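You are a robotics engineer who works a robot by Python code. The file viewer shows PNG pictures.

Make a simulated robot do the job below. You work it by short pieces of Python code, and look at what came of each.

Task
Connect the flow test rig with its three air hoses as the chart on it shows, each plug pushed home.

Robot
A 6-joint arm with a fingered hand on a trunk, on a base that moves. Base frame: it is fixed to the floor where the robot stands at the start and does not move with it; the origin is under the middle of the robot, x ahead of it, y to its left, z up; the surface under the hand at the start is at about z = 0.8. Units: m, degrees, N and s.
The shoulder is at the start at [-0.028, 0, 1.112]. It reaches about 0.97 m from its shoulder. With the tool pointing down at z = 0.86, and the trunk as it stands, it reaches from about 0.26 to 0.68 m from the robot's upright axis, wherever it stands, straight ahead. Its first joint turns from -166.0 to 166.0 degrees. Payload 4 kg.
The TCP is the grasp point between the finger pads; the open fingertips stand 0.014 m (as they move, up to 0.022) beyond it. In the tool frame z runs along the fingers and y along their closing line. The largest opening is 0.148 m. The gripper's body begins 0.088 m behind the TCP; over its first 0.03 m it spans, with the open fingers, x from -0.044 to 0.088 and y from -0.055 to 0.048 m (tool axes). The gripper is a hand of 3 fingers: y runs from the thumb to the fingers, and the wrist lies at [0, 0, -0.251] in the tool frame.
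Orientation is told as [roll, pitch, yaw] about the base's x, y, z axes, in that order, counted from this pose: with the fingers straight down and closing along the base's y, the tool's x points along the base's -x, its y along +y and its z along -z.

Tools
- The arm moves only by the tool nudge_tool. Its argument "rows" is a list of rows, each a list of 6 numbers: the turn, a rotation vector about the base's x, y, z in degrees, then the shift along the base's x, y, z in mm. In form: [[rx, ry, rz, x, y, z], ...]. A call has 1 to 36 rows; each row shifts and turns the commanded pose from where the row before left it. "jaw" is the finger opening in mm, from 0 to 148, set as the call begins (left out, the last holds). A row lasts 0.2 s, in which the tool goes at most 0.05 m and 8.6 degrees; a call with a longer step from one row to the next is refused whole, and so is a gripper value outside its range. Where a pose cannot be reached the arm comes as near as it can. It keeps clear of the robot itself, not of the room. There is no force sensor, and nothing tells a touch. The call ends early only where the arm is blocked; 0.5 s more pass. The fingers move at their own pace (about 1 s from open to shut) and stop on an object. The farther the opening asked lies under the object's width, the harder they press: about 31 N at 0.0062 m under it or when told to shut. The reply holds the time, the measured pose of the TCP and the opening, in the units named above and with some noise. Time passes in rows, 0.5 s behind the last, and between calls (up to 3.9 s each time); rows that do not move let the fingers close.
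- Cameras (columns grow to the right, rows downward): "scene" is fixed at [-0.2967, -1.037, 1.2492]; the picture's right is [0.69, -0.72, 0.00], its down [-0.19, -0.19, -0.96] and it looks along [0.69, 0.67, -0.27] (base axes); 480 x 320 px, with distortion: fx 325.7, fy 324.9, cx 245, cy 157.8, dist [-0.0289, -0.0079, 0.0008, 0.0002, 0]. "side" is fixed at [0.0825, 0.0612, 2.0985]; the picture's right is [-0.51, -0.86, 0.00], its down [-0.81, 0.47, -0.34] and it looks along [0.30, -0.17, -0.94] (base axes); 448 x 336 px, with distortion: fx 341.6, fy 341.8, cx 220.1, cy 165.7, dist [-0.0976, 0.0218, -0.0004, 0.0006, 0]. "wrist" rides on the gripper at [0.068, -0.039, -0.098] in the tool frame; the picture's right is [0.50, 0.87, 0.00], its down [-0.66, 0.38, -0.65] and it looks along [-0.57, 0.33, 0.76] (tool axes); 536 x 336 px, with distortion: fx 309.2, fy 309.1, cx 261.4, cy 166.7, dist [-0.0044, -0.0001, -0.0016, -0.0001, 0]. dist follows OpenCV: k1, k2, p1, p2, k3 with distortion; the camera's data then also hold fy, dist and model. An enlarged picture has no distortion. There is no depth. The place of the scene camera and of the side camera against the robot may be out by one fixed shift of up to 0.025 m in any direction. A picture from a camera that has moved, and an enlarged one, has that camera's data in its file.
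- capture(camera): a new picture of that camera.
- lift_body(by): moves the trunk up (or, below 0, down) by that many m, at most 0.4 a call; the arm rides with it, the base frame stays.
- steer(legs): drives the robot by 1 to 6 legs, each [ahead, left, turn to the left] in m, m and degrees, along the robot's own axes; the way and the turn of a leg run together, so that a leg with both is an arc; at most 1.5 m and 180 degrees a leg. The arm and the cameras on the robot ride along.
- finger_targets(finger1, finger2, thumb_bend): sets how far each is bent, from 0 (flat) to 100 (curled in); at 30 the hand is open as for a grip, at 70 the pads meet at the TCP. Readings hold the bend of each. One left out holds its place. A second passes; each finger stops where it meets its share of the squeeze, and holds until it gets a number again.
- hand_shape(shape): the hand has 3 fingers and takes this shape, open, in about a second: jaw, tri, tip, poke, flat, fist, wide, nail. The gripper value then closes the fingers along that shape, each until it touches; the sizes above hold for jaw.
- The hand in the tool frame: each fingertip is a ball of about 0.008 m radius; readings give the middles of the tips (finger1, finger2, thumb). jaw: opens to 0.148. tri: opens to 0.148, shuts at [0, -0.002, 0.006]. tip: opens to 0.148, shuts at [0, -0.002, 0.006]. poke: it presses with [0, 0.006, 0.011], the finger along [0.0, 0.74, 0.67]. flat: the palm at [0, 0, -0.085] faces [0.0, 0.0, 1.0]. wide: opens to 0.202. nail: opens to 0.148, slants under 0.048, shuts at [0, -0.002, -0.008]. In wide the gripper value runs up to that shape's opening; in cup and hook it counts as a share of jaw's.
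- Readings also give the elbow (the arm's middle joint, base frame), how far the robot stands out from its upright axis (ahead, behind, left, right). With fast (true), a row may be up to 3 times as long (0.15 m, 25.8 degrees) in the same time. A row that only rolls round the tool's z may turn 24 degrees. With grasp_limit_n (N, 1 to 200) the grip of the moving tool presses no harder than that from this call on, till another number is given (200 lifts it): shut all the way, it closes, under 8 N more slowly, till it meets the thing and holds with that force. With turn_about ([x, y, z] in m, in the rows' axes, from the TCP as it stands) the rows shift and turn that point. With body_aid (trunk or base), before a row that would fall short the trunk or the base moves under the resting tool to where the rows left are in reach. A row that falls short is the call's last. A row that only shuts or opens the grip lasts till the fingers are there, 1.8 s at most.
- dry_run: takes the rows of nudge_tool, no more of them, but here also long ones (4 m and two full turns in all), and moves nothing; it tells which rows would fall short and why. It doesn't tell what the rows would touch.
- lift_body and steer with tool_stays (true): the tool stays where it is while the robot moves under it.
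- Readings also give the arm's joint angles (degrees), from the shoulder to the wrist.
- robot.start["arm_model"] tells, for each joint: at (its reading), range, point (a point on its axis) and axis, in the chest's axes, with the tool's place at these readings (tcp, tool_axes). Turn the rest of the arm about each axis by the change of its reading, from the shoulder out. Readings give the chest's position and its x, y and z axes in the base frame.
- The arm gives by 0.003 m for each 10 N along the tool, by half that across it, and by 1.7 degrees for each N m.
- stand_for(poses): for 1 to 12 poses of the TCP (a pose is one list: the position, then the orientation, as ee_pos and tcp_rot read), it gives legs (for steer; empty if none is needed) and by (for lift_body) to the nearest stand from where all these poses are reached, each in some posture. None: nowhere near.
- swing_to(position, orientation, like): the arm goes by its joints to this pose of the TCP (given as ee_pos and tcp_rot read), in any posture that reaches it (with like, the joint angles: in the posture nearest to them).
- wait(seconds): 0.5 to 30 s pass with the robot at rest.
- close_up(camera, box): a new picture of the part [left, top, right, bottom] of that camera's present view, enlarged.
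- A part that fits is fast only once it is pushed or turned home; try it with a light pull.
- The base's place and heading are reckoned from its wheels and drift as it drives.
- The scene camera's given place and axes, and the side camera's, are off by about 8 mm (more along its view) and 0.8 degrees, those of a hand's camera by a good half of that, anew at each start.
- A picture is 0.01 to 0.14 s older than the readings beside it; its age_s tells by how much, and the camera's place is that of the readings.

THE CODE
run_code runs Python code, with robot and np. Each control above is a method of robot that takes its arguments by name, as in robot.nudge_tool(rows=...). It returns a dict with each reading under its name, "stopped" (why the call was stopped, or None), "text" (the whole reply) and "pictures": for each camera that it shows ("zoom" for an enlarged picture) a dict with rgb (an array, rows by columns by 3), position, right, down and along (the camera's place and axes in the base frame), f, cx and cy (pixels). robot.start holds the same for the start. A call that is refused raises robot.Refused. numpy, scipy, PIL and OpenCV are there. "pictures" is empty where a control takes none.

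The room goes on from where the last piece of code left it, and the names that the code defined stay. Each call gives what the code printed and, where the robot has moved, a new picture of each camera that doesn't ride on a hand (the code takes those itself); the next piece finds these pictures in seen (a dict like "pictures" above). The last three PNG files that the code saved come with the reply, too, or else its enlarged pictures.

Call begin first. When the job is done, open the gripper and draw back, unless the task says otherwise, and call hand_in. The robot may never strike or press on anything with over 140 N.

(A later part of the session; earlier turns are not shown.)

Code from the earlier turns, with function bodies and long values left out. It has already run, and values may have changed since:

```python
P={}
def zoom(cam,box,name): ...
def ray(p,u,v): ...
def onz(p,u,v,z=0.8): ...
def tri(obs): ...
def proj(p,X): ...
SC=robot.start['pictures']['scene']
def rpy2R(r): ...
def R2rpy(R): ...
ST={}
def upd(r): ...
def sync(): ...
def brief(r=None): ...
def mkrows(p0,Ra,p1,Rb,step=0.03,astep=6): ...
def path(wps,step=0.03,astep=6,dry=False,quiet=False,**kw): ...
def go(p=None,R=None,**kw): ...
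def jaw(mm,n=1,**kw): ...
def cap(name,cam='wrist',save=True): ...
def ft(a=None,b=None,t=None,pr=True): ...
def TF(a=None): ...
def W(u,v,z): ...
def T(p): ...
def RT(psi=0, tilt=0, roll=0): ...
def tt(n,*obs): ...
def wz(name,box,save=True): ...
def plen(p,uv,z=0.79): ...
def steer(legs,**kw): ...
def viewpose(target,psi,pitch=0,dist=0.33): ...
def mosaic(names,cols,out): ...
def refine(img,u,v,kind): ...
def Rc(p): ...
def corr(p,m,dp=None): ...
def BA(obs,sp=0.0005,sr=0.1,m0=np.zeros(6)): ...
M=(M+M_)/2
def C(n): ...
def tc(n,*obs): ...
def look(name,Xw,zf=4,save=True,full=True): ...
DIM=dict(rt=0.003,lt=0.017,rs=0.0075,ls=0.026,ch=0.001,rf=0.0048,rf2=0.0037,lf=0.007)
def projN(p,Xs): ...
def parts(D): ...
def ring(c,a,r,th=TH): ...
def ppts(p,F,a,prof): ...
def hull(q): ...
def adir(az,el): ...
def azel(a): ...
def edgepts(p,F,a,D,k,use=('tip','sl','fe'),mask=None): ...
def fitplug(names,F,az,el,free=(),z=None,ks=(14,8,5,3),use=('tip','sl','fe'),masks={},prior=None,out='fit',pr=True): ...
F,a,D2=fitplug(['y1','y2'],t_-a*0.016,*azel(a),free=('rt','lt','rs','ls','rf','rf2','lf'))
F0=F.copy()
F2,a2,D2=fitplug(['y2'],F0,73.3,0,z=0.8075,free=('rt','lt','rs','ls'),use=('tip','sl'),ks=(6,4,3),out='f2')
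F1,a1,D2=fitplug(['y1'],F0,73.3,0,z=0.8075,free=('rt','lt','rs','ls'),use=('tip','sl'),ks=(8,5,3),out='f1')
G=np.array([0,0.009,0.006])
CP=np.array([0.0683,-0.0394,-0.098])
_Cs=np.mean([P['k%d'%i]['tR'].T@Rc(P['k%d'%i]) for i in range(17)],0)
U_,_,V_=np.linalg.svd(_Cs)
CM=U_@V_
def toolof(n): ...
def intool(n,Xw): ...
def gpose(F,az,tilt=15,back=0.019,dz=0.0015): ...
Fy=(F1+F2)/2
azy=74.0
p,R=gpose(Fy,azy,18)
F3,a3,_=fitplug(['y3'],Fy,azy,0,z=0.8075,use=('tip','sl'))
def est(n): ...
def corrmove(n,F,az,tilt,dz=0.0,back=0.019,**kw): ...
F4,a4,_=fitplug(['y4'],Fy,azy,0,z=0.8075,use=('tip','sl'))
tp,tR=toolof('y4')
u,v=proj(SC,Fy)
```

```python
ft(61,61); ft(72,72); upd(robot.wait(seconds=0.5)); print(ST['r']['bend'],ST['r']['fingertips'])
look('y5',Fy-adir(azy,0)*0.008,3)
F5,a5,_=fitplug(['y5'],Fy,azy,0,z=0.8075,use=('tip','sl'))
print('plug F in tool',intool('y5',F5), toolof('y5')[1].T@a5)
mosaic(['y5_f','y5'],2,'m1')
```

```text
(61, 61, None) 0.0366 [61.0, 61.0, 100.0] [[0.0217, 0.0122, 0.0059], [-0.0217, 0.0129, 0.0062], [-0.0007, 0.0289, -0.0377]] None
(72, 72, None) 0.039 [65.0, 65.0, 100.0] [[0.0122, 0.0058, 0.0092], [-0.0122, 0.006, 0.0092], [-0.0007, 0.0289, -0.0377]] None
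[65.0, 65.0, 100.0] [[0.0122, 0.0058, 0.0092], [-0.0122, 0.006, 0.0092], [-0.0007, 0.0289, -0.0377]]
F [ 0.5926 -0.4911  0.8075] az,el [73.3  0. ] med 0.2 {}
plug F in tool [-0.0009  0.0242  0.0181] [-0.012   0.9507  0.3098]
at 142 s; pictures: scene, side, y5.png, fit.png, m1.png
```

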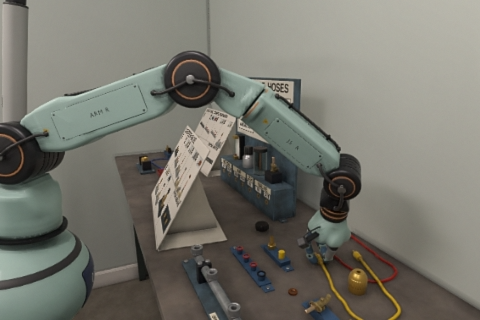

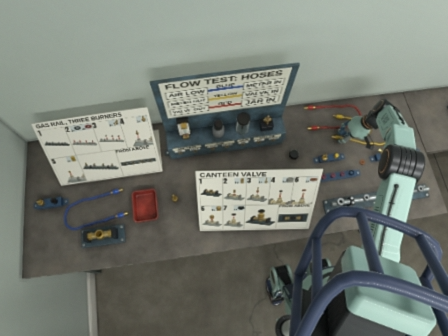

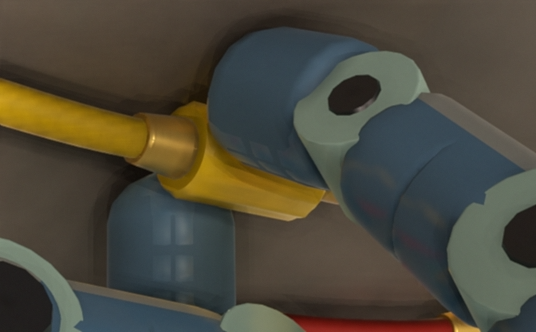

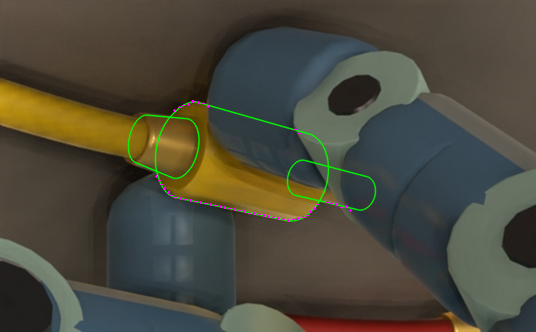

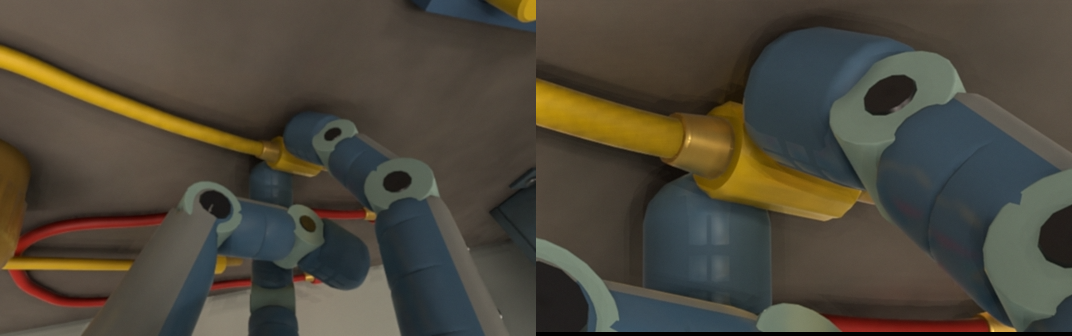

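```python
go(ST['cp']+[0,0,0.03],step=0.008); upd(robot.wait(seconds=0.7)); print(ST['r']['bend'],ST['r']['fingertips'])
BOXH=[208,101,387,213]
def held(name,Ft,at,zf=3,**kw):
    q=cap(name+'_f',save=False); tp,tR=toolof(name+'_f'); u,v=proj(corr(q,M),tp+tR@(Ft-at*0.008)); w=536/zf;h=336/zf
    wz(name,[u-w/2,v-h/2,u+w/2,v+h/2],save=False)
    tp,tR=toolof(name)
    def prior(F,a):
        f=tR.T@(F-tp); b=tR.T@a; g=f-b*0.019
        return [(g[0]-XM)/0.0001]
    F,a,_=fitplug([name],tp+tR@Ft,*azel(tR@at),prior=prior,pr=False,out=None,**kw)
    f=tR.T@(F-tp); b=tR.T@a
    print('held F',(f*1000).round(1),'pinch',((f-b*0.019)*1000).round(1),'tip',((f+b*0.016)*1000).round(1),'pitch',np.degrees(np.arctan2(b[2],b[1])).round(1),'yaw',np.degrees(np.arcsin(b[0])).round(1))
    mosaic([name+'_f','o_'+name],2,'m1')
    return f,b
XM=-0.0005
Ft=intool('y5',F5); at=toolof('y5')[1].T@a5
Ft,at=held('y6',Ft,at,use=('sl','fe'))
u,v=proj(SC,ST['p']); zoom('scene',[u-40,v-30,u+40,v+24],'sz')
```

```text
t 143.3 p [0.3472, -0.6984, 0.8428] rot [17.8, 0.2, -38.0] w 0.0394 J [25.3, 53.0, 0.0, 67.2, 25.2, 57.7, -112.8] stop None
[66.0, 66.0, 100.0] [[0.0124, 0.0046, 0.0083], [-0.0121, 0.0038, 0.0088], [-0.0007, 0.0289, -0.0377]]
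held F [-0.6 21.2 17.3] pinch [-0.5  3.  11.9] tip [-0.7 36.5 21.9] pitch 16.7 yaw -0.3
sz (320, 480, 3) {'position': [-0.2968, -1.037, 1.2492], 'right': [0.6927, -0.7212, 0.0], 'down': [-0.1949, -0.1872, -0.9628], 'along': [0.6944, 0.6669, -0.2703], 'f': 1899.8, 'cx': -251.0, 'cy': -313.6, 'age_s': 0.093}
at 144 s; pictures: scene, side, m1.png, sz.png
```

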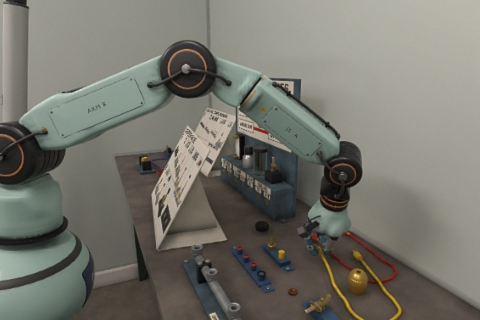

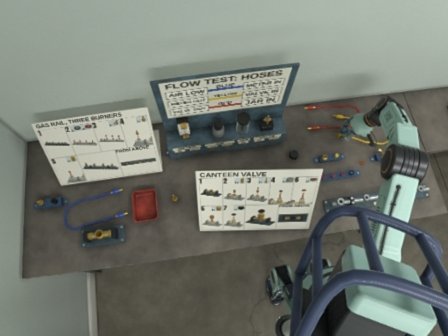

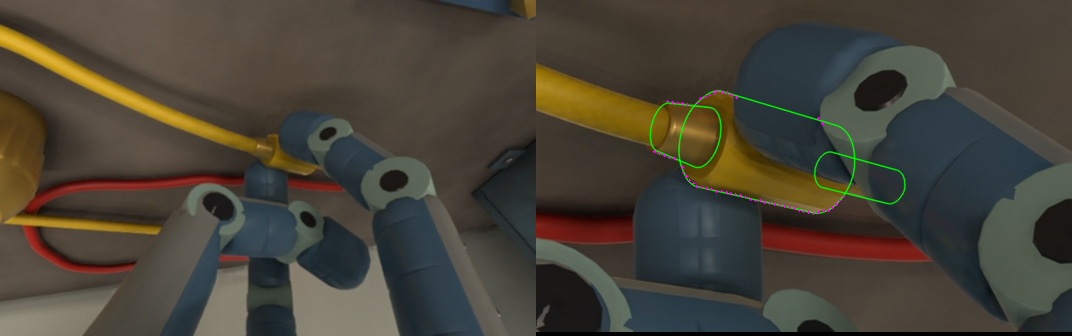

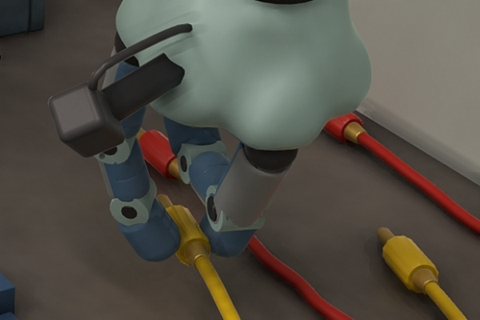

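```python
for k in range(2):
    upd(robot.wait(seconds=4)); print(ST['r']['bend'],ST['r']['fingertips'])
    Ft,at=held('y6',Ft,at,use=('sl','fe'))
```

```text
[66.0, 66.0, 100.0] [[0.0124, 0.0046, 0.0083], [-0.0121, 0.0038, 0.0088], [-0.0007, 0.0289, -0.0377]]
held F [-0.6 21.1 17.4] pinch [-0.5  3.  11.8] tip [-0.7 36.5 22. ] pitch 16.9 yaw -0.3
[66.0, 66.0, 100.0] [[0.0124, 0.0046, 0.0083], [-0.0121, 0.0038, 0.0088], [-0.0007, 0.0289, -0.0377]]
held F [-0.7 21.2 17.4] pinch [-0.5  3.  11.9] tip [-0.9 36.5 22.1] pitch 17.0 yaw -0.7
at 152 s; pictures: scene, side, m1.png
```

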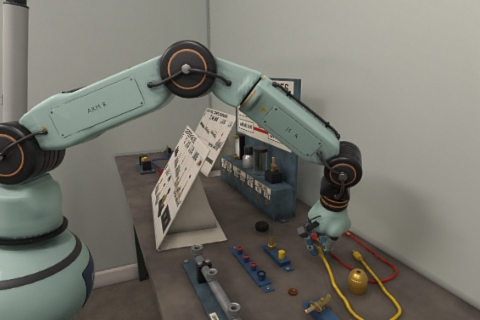

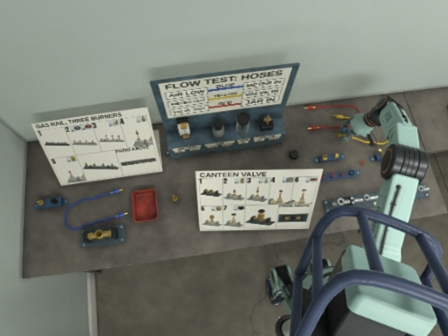

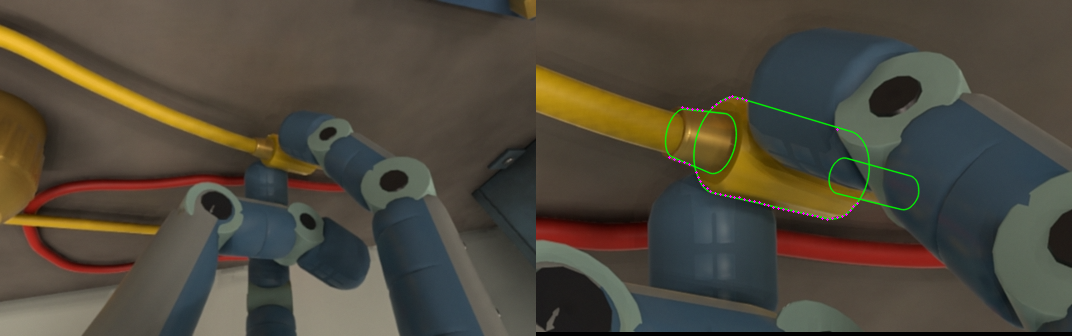

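```python
wps=[(W(0.575,-0.55,0.90),RT(74,25)),(W(0.565,-0.60,1.0),RT(74,35))]
path(wps,dry=True); path(wps,step=0.015,astep=3); upd(robot.wait(seconds=0.5))
Ft,at=held('y7',Ft,at,use=('sl','fe'))
zoom('scene',[260,130,470,320],'sz')
```

```text
every row is in reach
fingertips at the last pose, as now bent (base frame): [[0.297, -0.756, 0.994], [0.317, -0.771, 0.994], [0.303, -0.768, 1.047]]
t 155.0 p [0.3016, -0.7695, 1.0008] rot [35.0, 0.3, -37.7] w 0.0392 J [38.5, 54.5, 0.0, 44.3, 37.1, 90.2, -117.3] stop None
held F [-0.3 21.7 16. ] pinch [-0.5  3.1 12. ] tip [-0.1 37.3 19.4] pitch 12.3 yaw 0.6
sz (320, 480, 3) {'position': [-0.2968, -1.037, 1.2492], 'right': [0.6927, -0.7212, 0.0], 'down': [-0.1949, -0.1872, -0.9628], 'along': [0.6944, 0.6669, -0.2703], 'f': 534.2, 'cx': 61.4, 'cy': 46.6, 'age_s': 0.103}
at 155 s; pictures: scene, side, m1.png, sz.png
```

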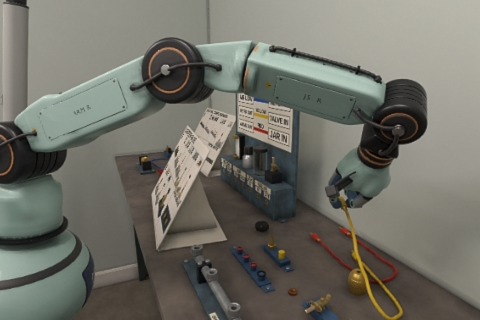

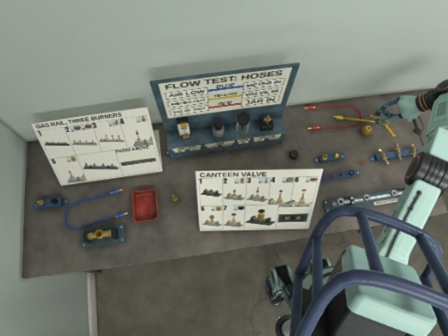

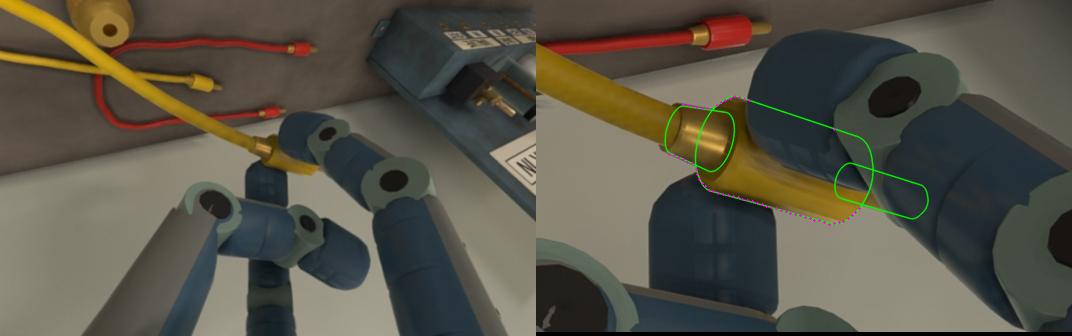

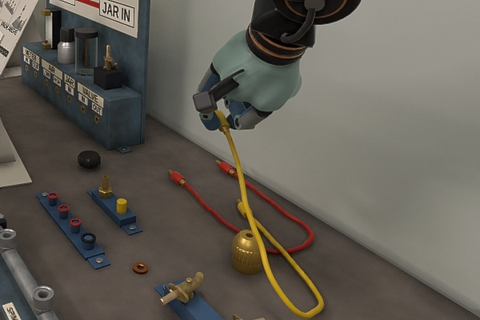

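```python
wps=[(W(0.63,-0.61,1.12),RT(50,45)),(W(0.675,-0.58,1.23),RT(25,50))]
path(wps,dry=True); path(wps,step=0.015,astep=3); upd(robot.wait(seconds=0.5))
Ft,at=held('y7',Ft,at,use=('sl','fe'))
zoom('scene',[240,60,470,320],'sz'); zoom("side",[290,60,448,190],'z7')
```

```text
every row is in reach
fingertips at the last pose, as now bent (base frame): [[0.42, -0.78, 1.226], [0.422, -0.805, 1.226], [0.401, -0.793, 1.276]]
t 159.8 p [0.4079, -0.7903, 1.2274] rot [50.3, 0.1, -86.8] w 0.0389 J [35.8, 34.5, 0.0, 51.6, 51.9, 65.8, -71.9] stop None
held F [-0.6 22.1 14.4] pinch [-0.5  3.2 12.2] tip [-0.7 38.  16.2] pitch 6.5 yaw -0.2
sz (320, 480, 3) {'position': [-0.2968, -1.037, 1.2492], 'right': [0.6927, -0.7212, 0.0], 'down': [-0.1949, -0.1872, -0.9628], 'along': [0.6944, 0.6669, -0.2703], 'f': 390.6, 'cx': 173.9, 'cy': 120.1, 'age_s': 0.106}
z7 (333, 448, 3) {'position': [0.0824, 0.0612, 2.0985], 'right': [-0.5057, -0.8627, 0.0], 'down': [-0.8098, 0.4746, -0.345], 'along': [0.2976, -0.1745, -0.9386], 'f': 833.1, 'cx': -153.9, 'cy': 270.8, 'age_s': 0.092}
at 161 s; pictures: scene, side, m1.png, sz.png, z7.png
```

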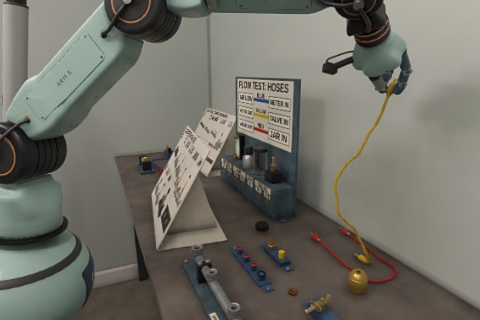

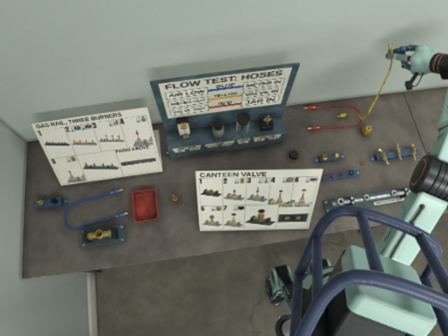

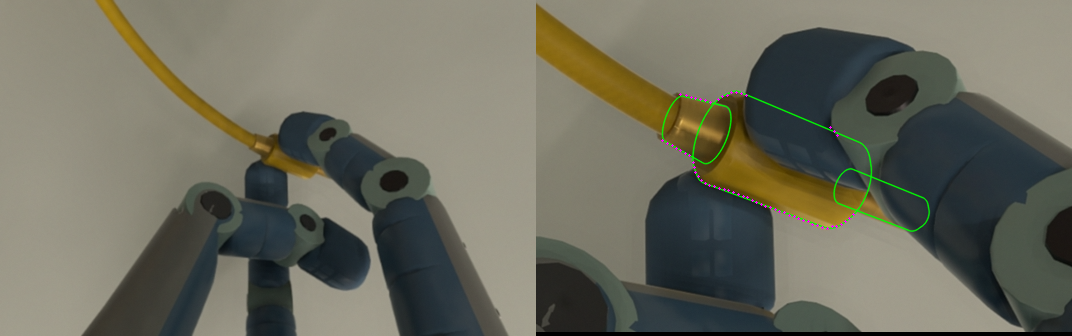

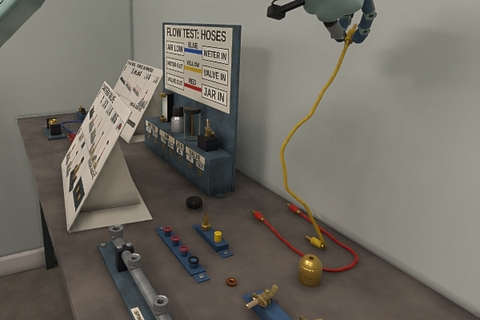

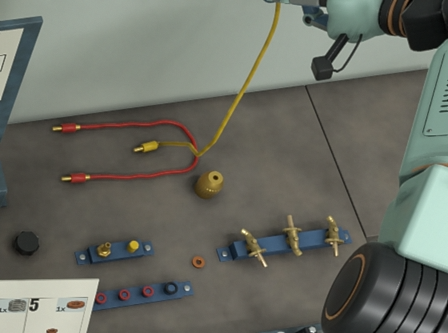

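```python
wps=[(W(0.675,-0.55,1.32),RT(25,65)),(W(0.665,-0.50,1.40),RT(25,75))]
path(wps,dry=True); path(wps,step=0.012,astep=3); upd(robot.wait(seconds=1.5))
Ft,at=held('y7',Ft,at,use=('sl','fe'))
zoom('scene',[200,0,470,300],'sz'); zoom("side",[270,20,448,170],'z7')
```

```text
every row is in reach
fingertips at the last pose, as now bent (base frame): [[0.442, -0.702, 1.4], [0.443, -0.727, 1.4], [0.403, -0.717, 1.437]]
t 164.4 p [0.4335, -0.7133, 1.3972] rot [74.7, 0.3, -86.8] w 0.038 J [34.5, 19.6, 0.0, 63.8, 77.1, 60.0, -80.9] stop None
held F [-1.  23.7 17.5] pinch [-0.5  4.9 14.6] tip [-1.5 39.5 19.9] pitch 8.7 yaw -1.5
sz (320, 480, 3) {'position': [-0.2968, -1.037, 1.2492], 'right': [0.6927, -0.7212, 0.0], 'down': [-0.1949, -0.1872, -0.9628], 'along': [0.6944, 0.6669, -0.2703], 'f': 337.9, 'cx': 215.2, 'cy': 168.7, 'age_s': 0.093}
z7 (333, 448, 3) {'position': [0.0824, 0.0612, 2.0985], 'right': [-0.5057, -0.8627, 0.0], 'down': [-0.8098, 0.4746, -0.345], 'along': [0.2976, -0.1745, -0.9386], 'f': 716.1, 'cx': -71.5, 'cy': 323.3, 'age_s': 0.112}
at 166 s; pictures: scene, side, m1.png, sz.png, z7.png
```

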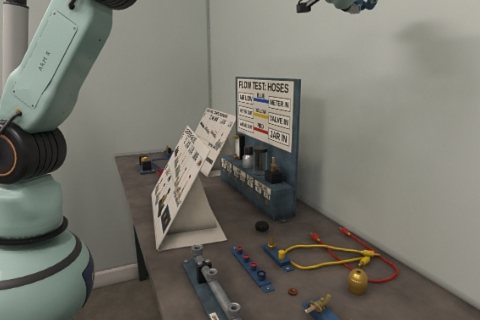

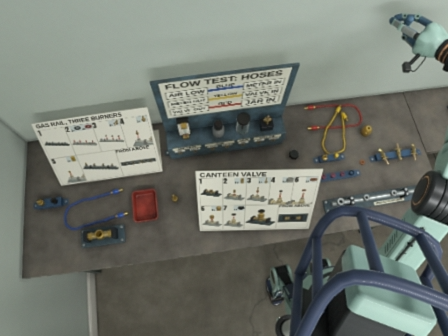

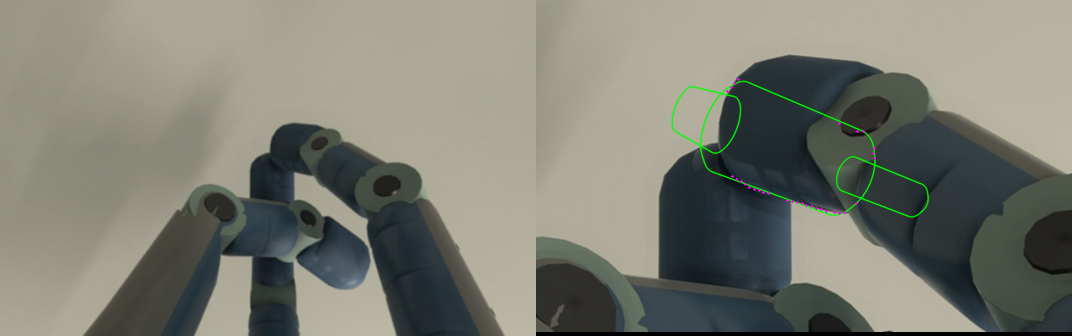

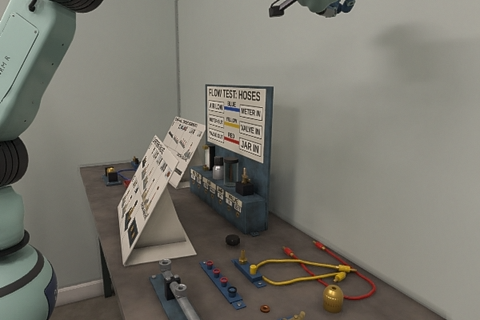

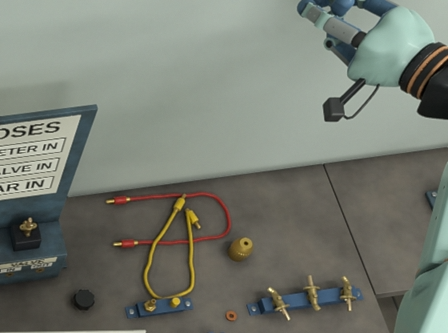

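```python
print(ST['r']['bend'],ST['r']['fingertips'])
zoom('scene',[250,210,410,317],'sz'); zoom("side",[285,90,395,175],'z8')
ft(30,30); upd(robot.hand_shape(shape='jaw'))
p,R=viewpose(W(0.6,-0.5,0.8),60,15,0.36); print(T(p))
path([(W(0.52,-0.52,1.15),RT(50,20)),(p,R)]); upd(robot.wait(seconds=0.5)); cap('d1')
```

```text
[70.0, 69.0, 100.0] [[0.006, 0.0039, 0.0072], [-0.0067, 0.0037, 0.0081], [0.0001, 0.0293, -0.0385]]
sz (320, 480, 3) {'position': [-0.2968, -1.037, 1.2492], 'right': [0.6927, -0.7212, 0.0], 'down': [-0.1949, -0.1872, -0.9628], 'along': [0.6944, 0.6669, -0.2703], 'f': 949.9, 'cx': -11.9, 'cy': -152.7, 'age_s': 0.093}
z8 (333, 448, 3) {'position': [0.0824, 0.0612, 2.0985], 'right': [-0.5057, -0.8627, 0.0], 'down': [-0.8098, 0.4746, -0.345], 'along': [0.2976, -0.1745, -0.9386], 'f': 1300.2, 'cx': -242.8, 'cy': 296.3, 'age_s': 0.112}
(30, 30, None) 0.0664 [32.0, 32.0, 100.0] [[0.0663, 0.0385, 0.0071], [-0.0669, 0.0392, 0.0079], [0.0001, 0.0293, -0.0385]] None
[ 0.4936 -0.5003  1.0088]
t 171.9 p [0.2727, -0.6513, 1.008] rot [-7.6, 13.1, -53.0] w 0.1481 J [18.3, 34.6, 0.0, 72.7, -1.8, 79.3, -76.9] stop None
at 172 s; pictures: scene, side, sz.png, z8.png, d1.png
```

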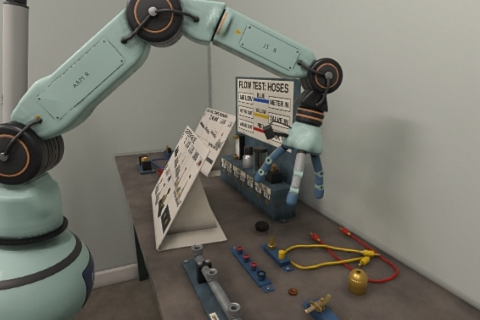

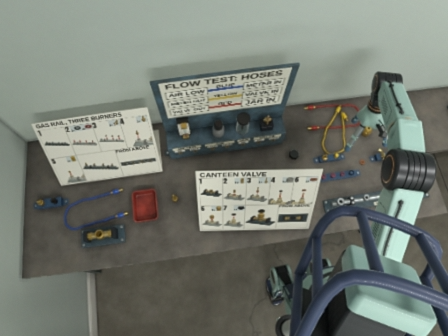

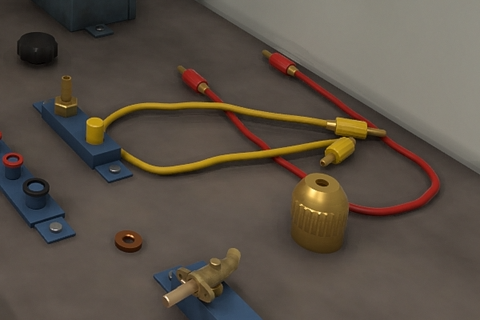

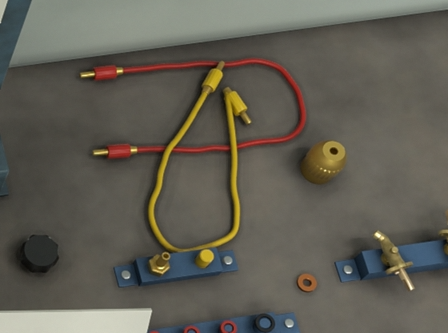

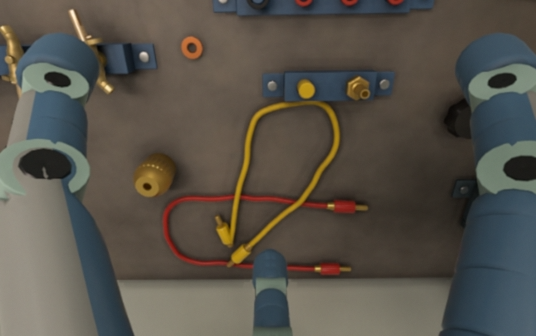

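```python
wz('d2',[170,180,310,290])
q=C('d1')
for n,uv,z in [('wall',(150,279),0.8),('wall',(400,278),0.8),('P1',(240,254),0.81),('P2',(224,234),0.8075),('redn',(344,207),0.8075),('redf',(329,269),0.8075),('knob',(460,119),0.81),('cap',(148,186),0.846),('wash',(192,48),0.803)]:
    print(n,T(onz(q,*uv,z)))
HY=[T(onz(q,u,v,0.803))[:2] for u,v in [(251,244),(272,224),(300,203),(320,172),(336,145),(333,118),(320,104),(285,105),(257,115),(248,150),(238,195),(232,240)]]
print(np.array(HY), np.cumsum(np.linalg.norm(np.diff(HY,axis=0),axis=1)))
zoom('scene',[335,235,385,270],'sz')
```

```text
wall [ 0.7772 -0.6676  0.8   ]
wall [ 0.7733 -0.3117  0.8   ]
P1 [ 0.7213 -0.5367  0.81  ]
P2 [ 0.6906 -0.5565  0.8075]
redn [ 0.6489 -0.4077  0.8075]
redf [ 0.7494 -0.4162  0.8075]
knob [ 0.5369 -0.2991  0.81  ]
cap [ 0.5988 -0.6265  0.846 ]
wash [ 0.4679 -0.5769  0.803 ]
[[ 0.7104 -0.5223]
 [ 0.6779 -0.495 ]
 [ 0.6462 -0.4611]
 [ 0.6034 -0.4401]
 [ 0.5694 -0.425 ]
 [ 0.5382 -0.4316]
 [ 0.523  -0.4469]
 [ 0.5241 -0.4838]
 [ 0.5351 -0.5135]
 [ 0.5758 -0.5239]
 [ 0.6351 -0.5371]
 [ 0.7039 -0.5471]] [0.0424 0.0888 0.1365 0.1737 0.2056 0.2272 0.2641 0.2957 0.3377 0.3985
 0.468 ]
sz (320, 480, 3) {'position': [-0.2968, -1.037, 1.2492], 'right': [0.6927, -0.7212, 0.0], 'down': [-0.1949, -0.1872, -0.9628], 'along': [0.6944, 0.6669, -0.2703], 'f': 2917.6, 'cx': -797.5, 'cy': -695.7, 'age_s': 0.103}
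at 172 s; pictures: d2.png, sz.png
```

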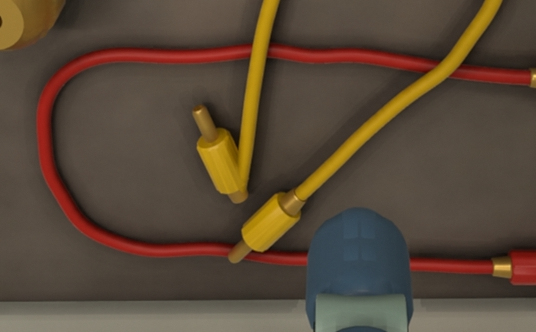

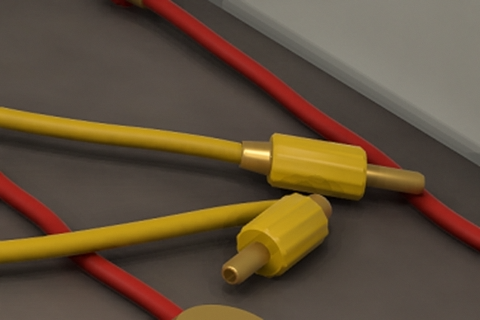

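```python
upd(robot.hand_shape(shape='tip')); jaw(24,2); print(ST['r']['fingertips'])
Hg=W(0.682,-0.499,0.807); Rg=RT(46.4,0)
wps=[(Hg+[0,0,0.10],Rg),(Hg+[0,0,0.035],Rg)]
d=path(wps+[(Hg+[0,0,0.006],Rg)],dry=True)
if 'every row' in d['text']:
    path(wps,step=0.02); upd(robot.wait(seconds=0.5)); cap('g1'); print(T(toolof('g1')[0]),T(ST['p']),T(ST['cp']))
    u,v=proj(SC,Hg); zoom('scene',[u-45,v-40,u+45,v+20],'sz')
```

```text
[[0.0147, 0.0094, 0.0052], [-0.015, 0.0084, 0.0044], [0.0003, -0.0197, 0.0062]]
would fall short: row 1, 2, 3 (row 1: the arm is stretched; short by 0.015 m and 1.0 degrees; the last pose is in reach with the trunk moved by 0.05 m; with body_aid the robot looks for a place from which the rows are in reach)
fingertips at the last pose, as now bent (base frame): [[0.451, -0.702, 0.808], [0.464, -0.729, 0.808], [0.432, -0.727, 0.807]]
at 176 s; pictures: scene, side
```

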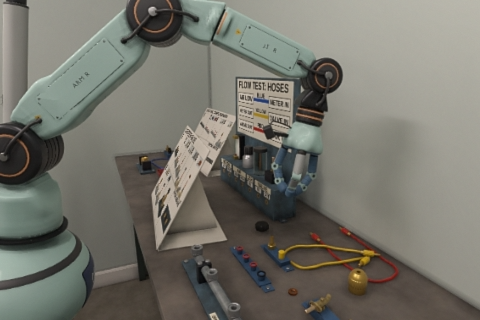

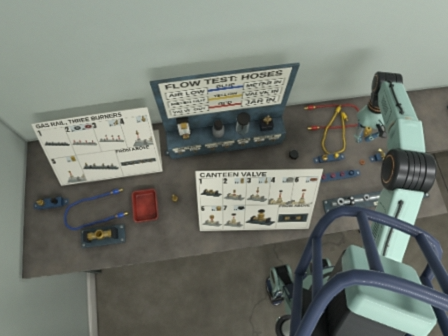

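```python
r=steer([[0.05,0,0]])
wps=[(Hg+[0,0,0.10],Rg),(Hg+[0,0,0.045],Rg)]
d=path(wps+[(Hg+[0,0,0.006],Rg)],dry=True)
if 'every row' in d['text']:
    path(wps[:1],step=0.02); upd(robot.wait(seconds=0.5)); cap('g0')
    path(wps[1:],step=0.02); upd(robot.wait(seconds=0.5)); cap('g1'); print(T(toolof('g1')[0]),T(ST['p']),T(ST['cp']))
    u,v=proj(SC,Hg); zoom('scene',[u-45,v-40,u+45,v+20],'sz')
```

```text
t 177.2 p [0.3177, -0.6684, 1.008] rot [-7.5, 13.1, -53.0] w 0.0227 J [18.4, 34.4, 0.0, 72.9, -1.7, 79.2, -77.0] stop None
base [ 0.0544 -0.3258] 0.8000000000000007 stands [0.611, 0.285, 0.359, 0.26] tcp [ 0.545  -0.5007  1.008 ]
every row is in reach
fingertips at the last pose, as now bent (base frame): [[0.446, -0.699, 0.807], [0.46, -0.729, 0.807], [0.425, -0.726, 0.807]]
t 179.5 p [0.446, -0.717, 0.9076] rot [-0.2, 0.3, -65.4] w 0.0227 J [15.8, 53.3, 0.0, 51.9, 2.4, 67.1, -62.4] stop None
t 180.9 p [0.4456, -0.7165, 0.8514] rot [-0.1, 0.1, -65.3] w 0.0227 J [15.6, 57.7, 0.0, 52.5, 2.5, 62.1, -62.4] stop None
[ 0.6822 -0.4991  0.8516] [ 0.6815 -0.4975  0.8519] [ 0.682 -0.499  0.852]
sz (320, 480, 3) {'position': [-0.2968, -1.037, 1.2492], 'right': [0.6927, -0.7212, 0.0], 'down': [-0.1949, -0.1872, -0.9628], 'along': [0.6944, 0.6669, -0.2703], 'f': 1706.6, 'cx': -333.7, 'cy': -234.1, 'age_s': 0.12}
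at 181 s; pictures: scene, side, g0.png, g1.png, sz.png
```

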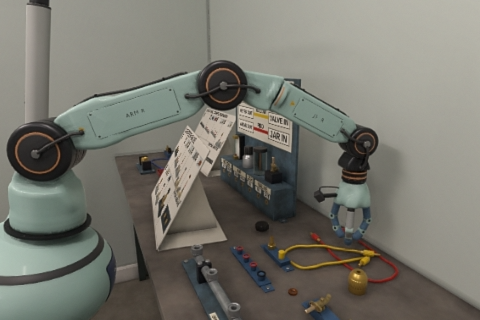

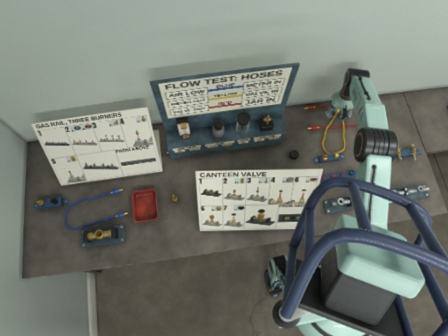

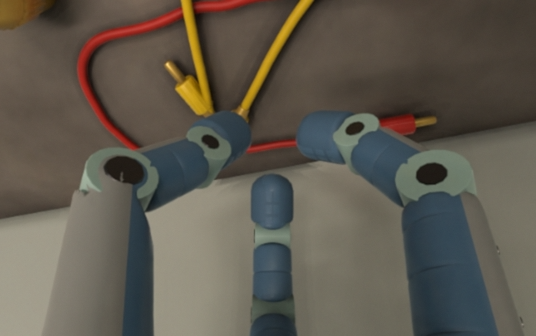

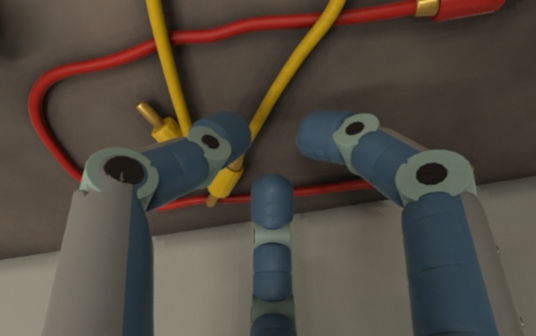

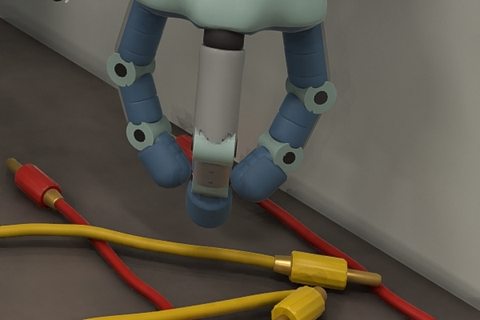

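```python
for n,uv in [('g1',[(246,142),(262,113),(280,83),(300,53),(322,25)]),('g0',[(245,108),(258,80),(272,55),(290,25)])]:
    print([T(onz(C(n),u,v,0.807)).round(4).tolist() for u,v in uv])
tc('fer',('g0',243,113),('g1',236,165)); tc('redtip',('g0',436,120),('d1',351,270)); print(T(onz(C('g0'),436,120,.8075)),T(onz(C('d1'),351,270,.8075)))
```

```text
[[0.6986, -0.518, 0.807], [0.682, -0.5047, 0.807], [0.6674, -0.4921, 0.807], [0.6549, -0.4802, 0.807], [0.6449, -0.469, 0.807]]
[[0.7062, -0.5243, 0.807], [0.6873, -0.5099, 0.807], [0.6726, -0.497, 0.807], [0.6571, -0.4825, 0.807]]
fer [ 0.7004 -0.5232  0.8238] [0.0, 0.0]
redtip [ 0.7456 -0.3888  0.8119] [0.0012, 0.0012]
[ 0.748  -0.3878  0.8075] [ 0.7511 -0.386   0.8075]
at 181 s; pictures: none, as the robot has not moved
```

```python
go(W(0.680,-0.5005,0.8155),RT(49,0),step=0.01); upd(robot.wait(seconds=0.5)); cap('g2',save=False); print(T(toolof('g2')[0]),T(ST['p']))
r=jaw(0,3,grasp_limit_n=20); print(r['gripper_width'],r['fingertips']); cap('g3',save=False)
go(ST['cp']+[0,0,0.04],step=0.008); print(ST['r']['fingertips']); cap('g4',save=False)
u,v=proj(SC,Hg); zoom('scene',[u-45,v-40,u+45,v+20],'sz')
mosaic(['g2','g3','g4','sz'],2,'m1')
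```

```text
t 182.7 p [0.4405, -0.7199, 0.8161] rot [-0.1, -0.3, -63.1] w 0.0228 J [15.9, 60.2, 0.0, 53.5, 2.5, 58.0, -65.3] stop None
[ 0.6782 -0.5033  0.8158] [ 0.678  -0.5023  0.8161]
0.0 [[0.0108, 0.0068, 0.0078], [-0.0101, 0.006, 0.0087], [-0.0004, -0.0103, 0.0077]]
t 185.9 p [0.4432, -0.719, 0.8576] rot [0.0, -0.5, -63.0] w 0.0005 J [15.9, 56.3, 0.0, 54.1, 2.4, 61.2, -65.0] stop None
[[0.0089, 0.0055, 0.0065], [-0.0097, 0.0054, 0.0068], [-0.0003, -0.0085, 0.0068]]
sz (320, 480, 3) {'position': [-0.2968, -1.037, 1.2492], 'right': [0.6927, -0.7212, 0.0], 'down': [-0.1949, -0.1872, -0.9628], 'along': [0.6944, 0.6669, -0.2703], 'f': 1706.6, 'cx': -333.7, 'cy': -234.1, 'age_s': 0.103}
at 186 s; pictures: scene, side, sz.png, m1.png
```

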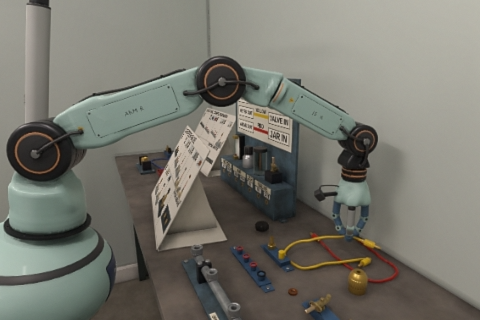

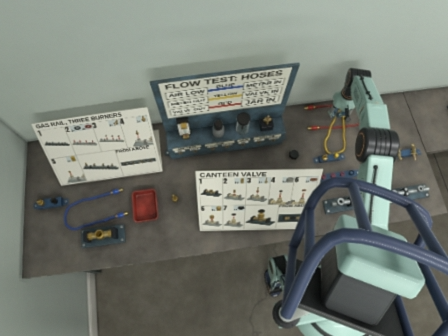

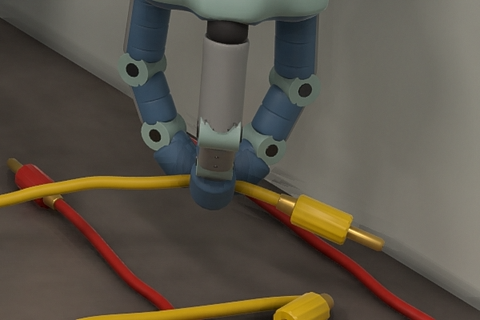

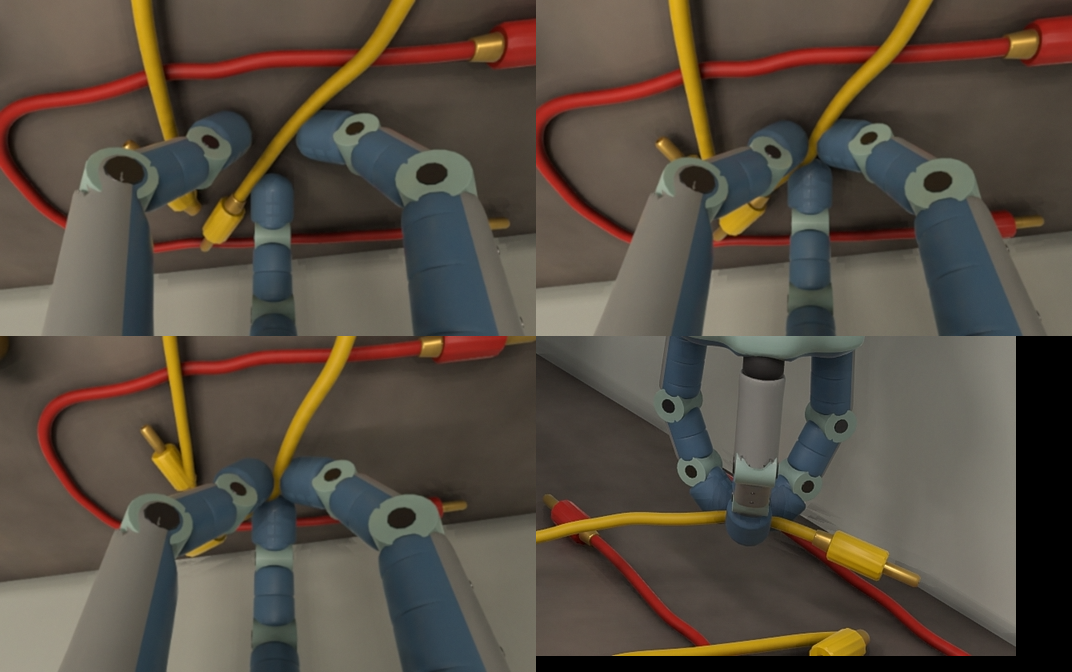

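```python
Rl=RT(49,0,-40); print(T(Rl[:,2]),T(Rl[:,0]))
wps=[(W(0.655,-0.50,0.95),RT(49,0,-10)),(W(0.645,-0.51,1.12),RT(49,0,-35))]
d=path(wps+[(W(0.66,-0.52,1.35),RT(49,0,-45))],dry=True)
assert Rl[2,0]<0 and 'every row' in d['text']
path(wps,step=0.015,astep=3); print(ST['r']['fingertips']); cap('g4')
zoom('scene',[240,80,470,310],'sz')
```

```text
[ 0.4851 -0.4217 -0.766 ] [-0.5781  0.5026 -0.6428]
every row is in reach
fingertips at the last pose, as now bent (base frame): [[0.42, -0.725, 1.339], [0.426, -0.737, 1.352], [0.41, -0.738, 1.346]]
t 190.4 p [0.4058, -0.7144, 1.1225] rot [0.0, -35.3, -62.8] w 0.0004 J [11.5, 15.8, 0.0, 91.1, -26.6, 36.7, -41.8] stop None
[[0.0088, 0.0056, 0.0056], [-0.0097, 0.0054, 0.0068], [-0.0003, -0.0085, 0.0068]]
sz (320, 480, 3) {'position': [-0.2968, -1.037, 1.2492], 'right': [0.6927, -0.7212, 0.0], 'down': [-0.1949, -0.1872, -0.9628], 'along': [0.6944, 0.6669, -0.2703], 'f': 442.1, 'cx': 133.6, 'cy': 108.0, 'age_s': 0.093}
at 190 s; pictures: scene, side, g4.png, sz.png
```

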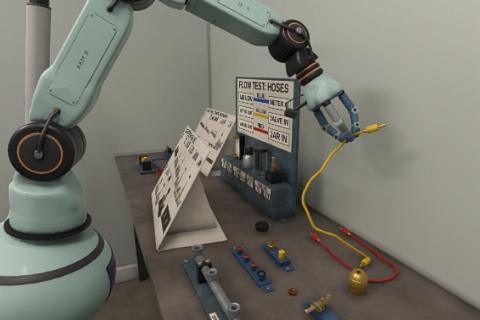

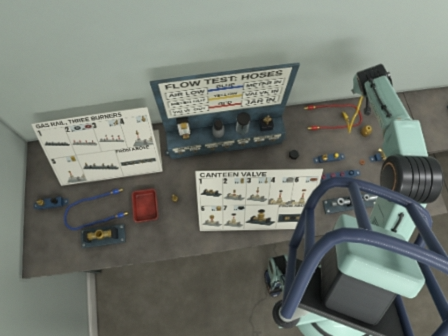

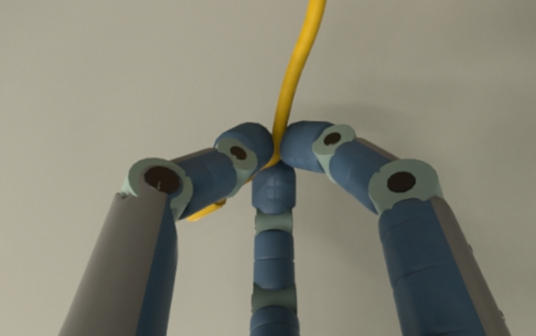

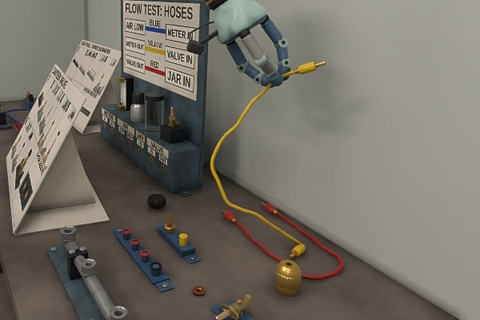

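```python
go(W(0.65,-0.52,1.23),RT(49,0,-45),step=0.012,astep=3); zoom('scene',[240,60,470,310],'sa'); zoom("side",[285,70,395,160],'sb')
go(W(0.65,-0.50,1.33),RT(49,0,-45),step=0.012,astep=3); upd(robot.wait(seconds=2)); print(ST['r']['fingertips']); zoom('scene',[200,10,470,310],'sc'); zoom("side",[285,50,395,160],'sd')
mosaic(['sa','sb','sc','sd'],2,'m1')
```

```text
t 192.9 p [0.408, -0.7267, 1.2335] rot [0.2, -45.1, -63.3] w 0.0004 J [10.8, 9.9, 0.0, 85.7, -32.2, 40.6, -40.1] stop None
sa (320, 480, 3) {'position': [-0.2968, -1.037, 1.2492], 'right': [0.6927, -0.7212, 0.0], 'down': [-0.1949, -0.1872, -0.9628], 'along': [0.6944, 0.6669, -0.2703], 'f': 406.6, 'cx': 161.4, 'cy': 124.9, 'age_s': 0.123}
sb (333, 448, 3) {'position': [0.0824, 0.0612, 2.0985], 'right': [-0.5057, -0.8627, 0.0], 'down': [-0.8098, 0.4746, -0.345], 'along': [0.2976, -0.1745, -0.9386], 'f': 1222.3, 'cx': -215.6, 'cy': 353.3, 'age_s': 0.122}
t 196.6 p [0.4143, -0.7073, 1.3316] rot [0.2, -45.1, -63.3] w 0.0004 J [8.6, 9.2, 0.0, 70.5, -26.9, 55.5, -48.0] stop None
[[0.0088, 0.0056, 0.0056], [-0.0097, 0.0054, 0.0068], [-0.0003, -0.0085, 0.0068]]
sc (320, 480, 3) {'position': [-0.2968, -1.037, 1.2492], 'right': [0.6927, -0.7212, 0.0], 'down': [-0.1949, -0.1872, -0.9628], 'along': [0.6944, 0.6669, -0.2703], 'f': 338.0, 'cx': 215.1, 'cy': 157.8, 'age_s': 0.104}
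sd (333, 448, 3) {'position': [0.0824, 0.0612, 2.0985], 'right': [-0.5057, -0.8627, 0.0], 'down': [-0.8098, 0.4746, -0.345], 'along': [0.2976, -0.1745, -0.9386], 'f': 997.4, 'cx': -135.6, 'cy': 349.5, 'age_s': 0.095}
at 201 s; pictures: scene, side, sc.png, sd.png, m1.png
```

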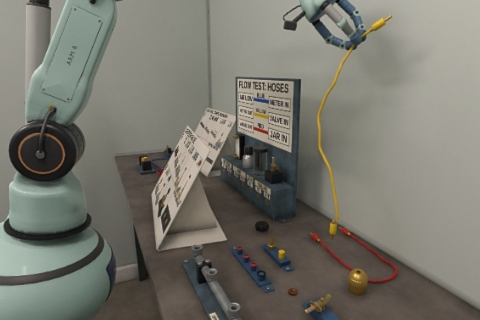

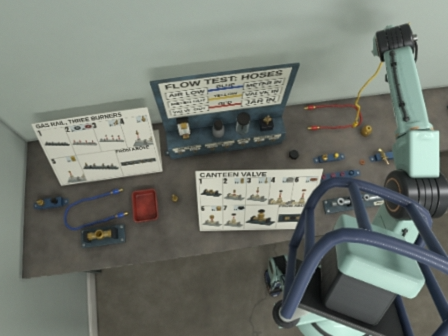

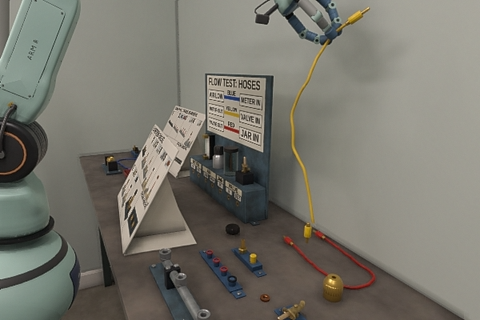

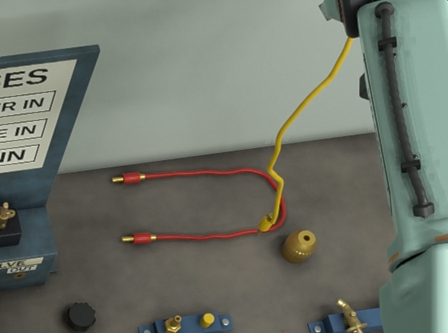

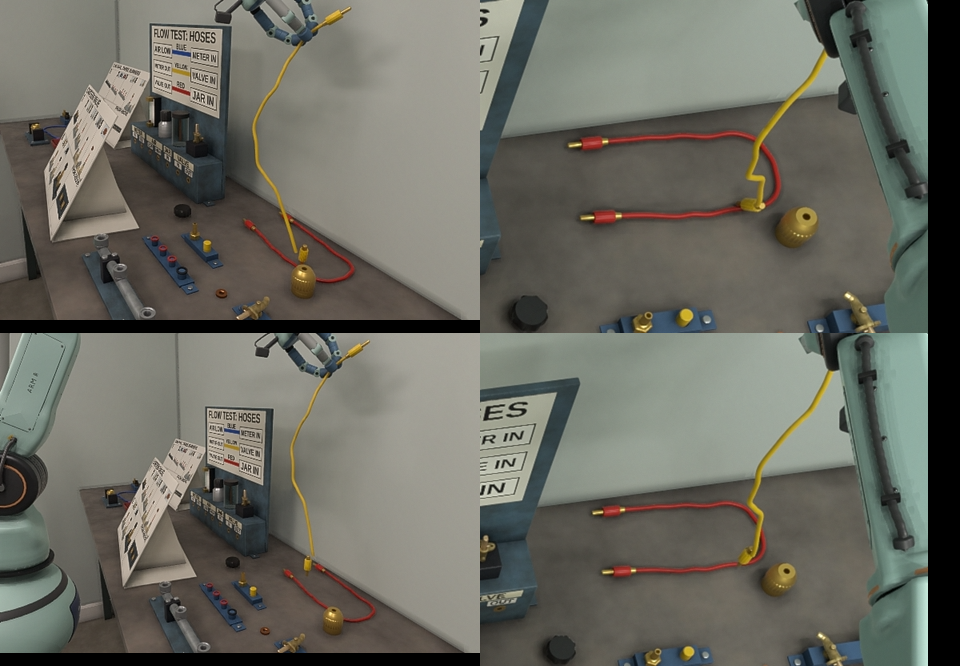

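```python
PT={}
PT['p7']=tc('p7',('s1',258,117),('s2',132,117))
PT['p6']=tc('p6',('s1',297,117),('s2',170,116))
PT['p5']=tc('p5',('s1',339,117),('s2',211,117))
PT['p4']=tc('p4',('s1',379,117),('s2',251,117))
PT['p3']=tc('p3',('s1',420,117),('s2',291,116),('s3',160,116))
PT['p2']=tc('p2',('s2',334,116),('s3',204,116))
PT['p1']=tc('p1',('s2',374,116),('s3',243,116))
PT['sTL']=tc('sign TL',('s2',429,78),('s3',133,76))
PT['sTR']=tc('sign TR',('c',159,216),('h4',183,146))
PT['cBL']=tc('chart BL',('s2',408,230),('s3',253,230))
PT['cBR']=tc('chart BR',('s1',241,232),('c',0,0))
PT['gBR']=tc('gas sign BR',('s2',428,74),('s3',297,73))
PT.update(cap=W(0.5967,-0.6274,0.8463),wash=W(0.466,-0.5767,0.803),sA=W(0.4734,-0.6244,0.805),sB=W(0.4225,-0.5446,0.8056),sC=W(0.5019,-0.4988,0.8062))
for n,uv in dict(footR=('c',187,70),footR2=('h4',197,48),frontR=('h4',305,-5)).items(): print(n,T(onz(C(uv[0]),uv[1],uv[2],0.803)))
print('footL',T(onz(C('s3'),199,23,0.803)),'tray',T(onz(C('s3'),327,22,0.82)),T(onz(C('s3'),400,20,0.82)))
zoom('scene',[310,205,360,250],'sa'); zoom("side",[335,100,380,140],'sb'); zoom('scene',[200,140,380,320],'sc');zoom('side',[280,90,420,195],'sd')
mosaic(['sa','sb'],2,'m1')
```

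```text
p7 [ 0.5947 -0.2172  0.8464] [0.0, 0.0]
p6 [ 0.5929 -0.156   0.8473] [0.0008, 0.0008]
p5 [ 0.5924 -0.0908  0.8492] [0.0001, 0.0001]
p4 [ 0.5933 -0.028   0.8474] [0.0001, 0.0001]
p3 [0.5909 0.0342 0.8507] [0.0004, 0.0017, 0.0013]
p2 [0.5916 0.1022 0.8486] [0.0015, 0.0015]
p1 [0.5895 0.1635 0.8517] [0.0014, 0.0014]
sign TL [0.4278 0.1065 1.0656] [0.0008, 0.0008]
sign TR [ 0.3891 -0.3004  1.0508] [0.0003, 0.0003]
chart BL [0.6627 0.1825 1.0142] [0.001, 0.001]
chart BR [-0.1488 -0.1978  1.6611] [0.0455, 0.0455]
gas sign BR [0.5393 0.2467 0.8088] [0.0008, 0.0008]
footR [ 0.4145 -0.3138  0.803 ]
footR2 [ 0.4144 -0.3155  0.803 ]
frontR [ 0.2486 -0.2763  0.803 ]
footL [0.4691 0.1034 0.803 ] tray [0.4628 0.2808 0.82  ] [0.4602 0.3787 0.82  ]
sa (320, 480, 3) {'position': [-0.2968, -1.037, 1.2492], 'right': [0.6927, -0.7212, 0.0], 'down': [-0.1949, -0.1872, -0.9628], 'along': [0.6944, 0.6669, -0.2703], 'f': 2290.5, 'cx': -395.6, 'cy': -333.2, 'age_s': 0.124}
sb (333, 448, 3) {'position': [0.0824, 0.0612, 2.0985], 'right': [-0.5057, -0.8627, 0.0], 'down': [-0.8098, 0.4746, -0.345], 'along': [0.2976, -0.1745, -0.9386], 'f': 2750.8, 'cx': -903.1, 'cy': 541.5, 'age_s': 0.092}
sc (320, 480, 3) {'position': [-0.2968, -1.037, 1.2492], 'right': [0.6927, -0.7212, 0.0], 'down': [-0.1949, -0.1872, -0.9628], 'along': [0.6944, 0.6669, -0.2703], 'f': 571.0, 'cx': 159.7, 'cy': 31.3, 'age_s': 0.1}
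sd (333, 448, 3) {'position': [0.0824, 0.0612, 2.0985], 'right': [-0.5057, -0.8627, 0.0], 'down': [-0.8098, 0.4746, -0.345], 'along': [0.2976, -0.1745, -0.9386], 'f': 1039.3, 'cx': -182.9, 'cy': 239.4, 'age_s': 0.119}
at 207 s; pictures: sc.png, sd.png, m1.png
```

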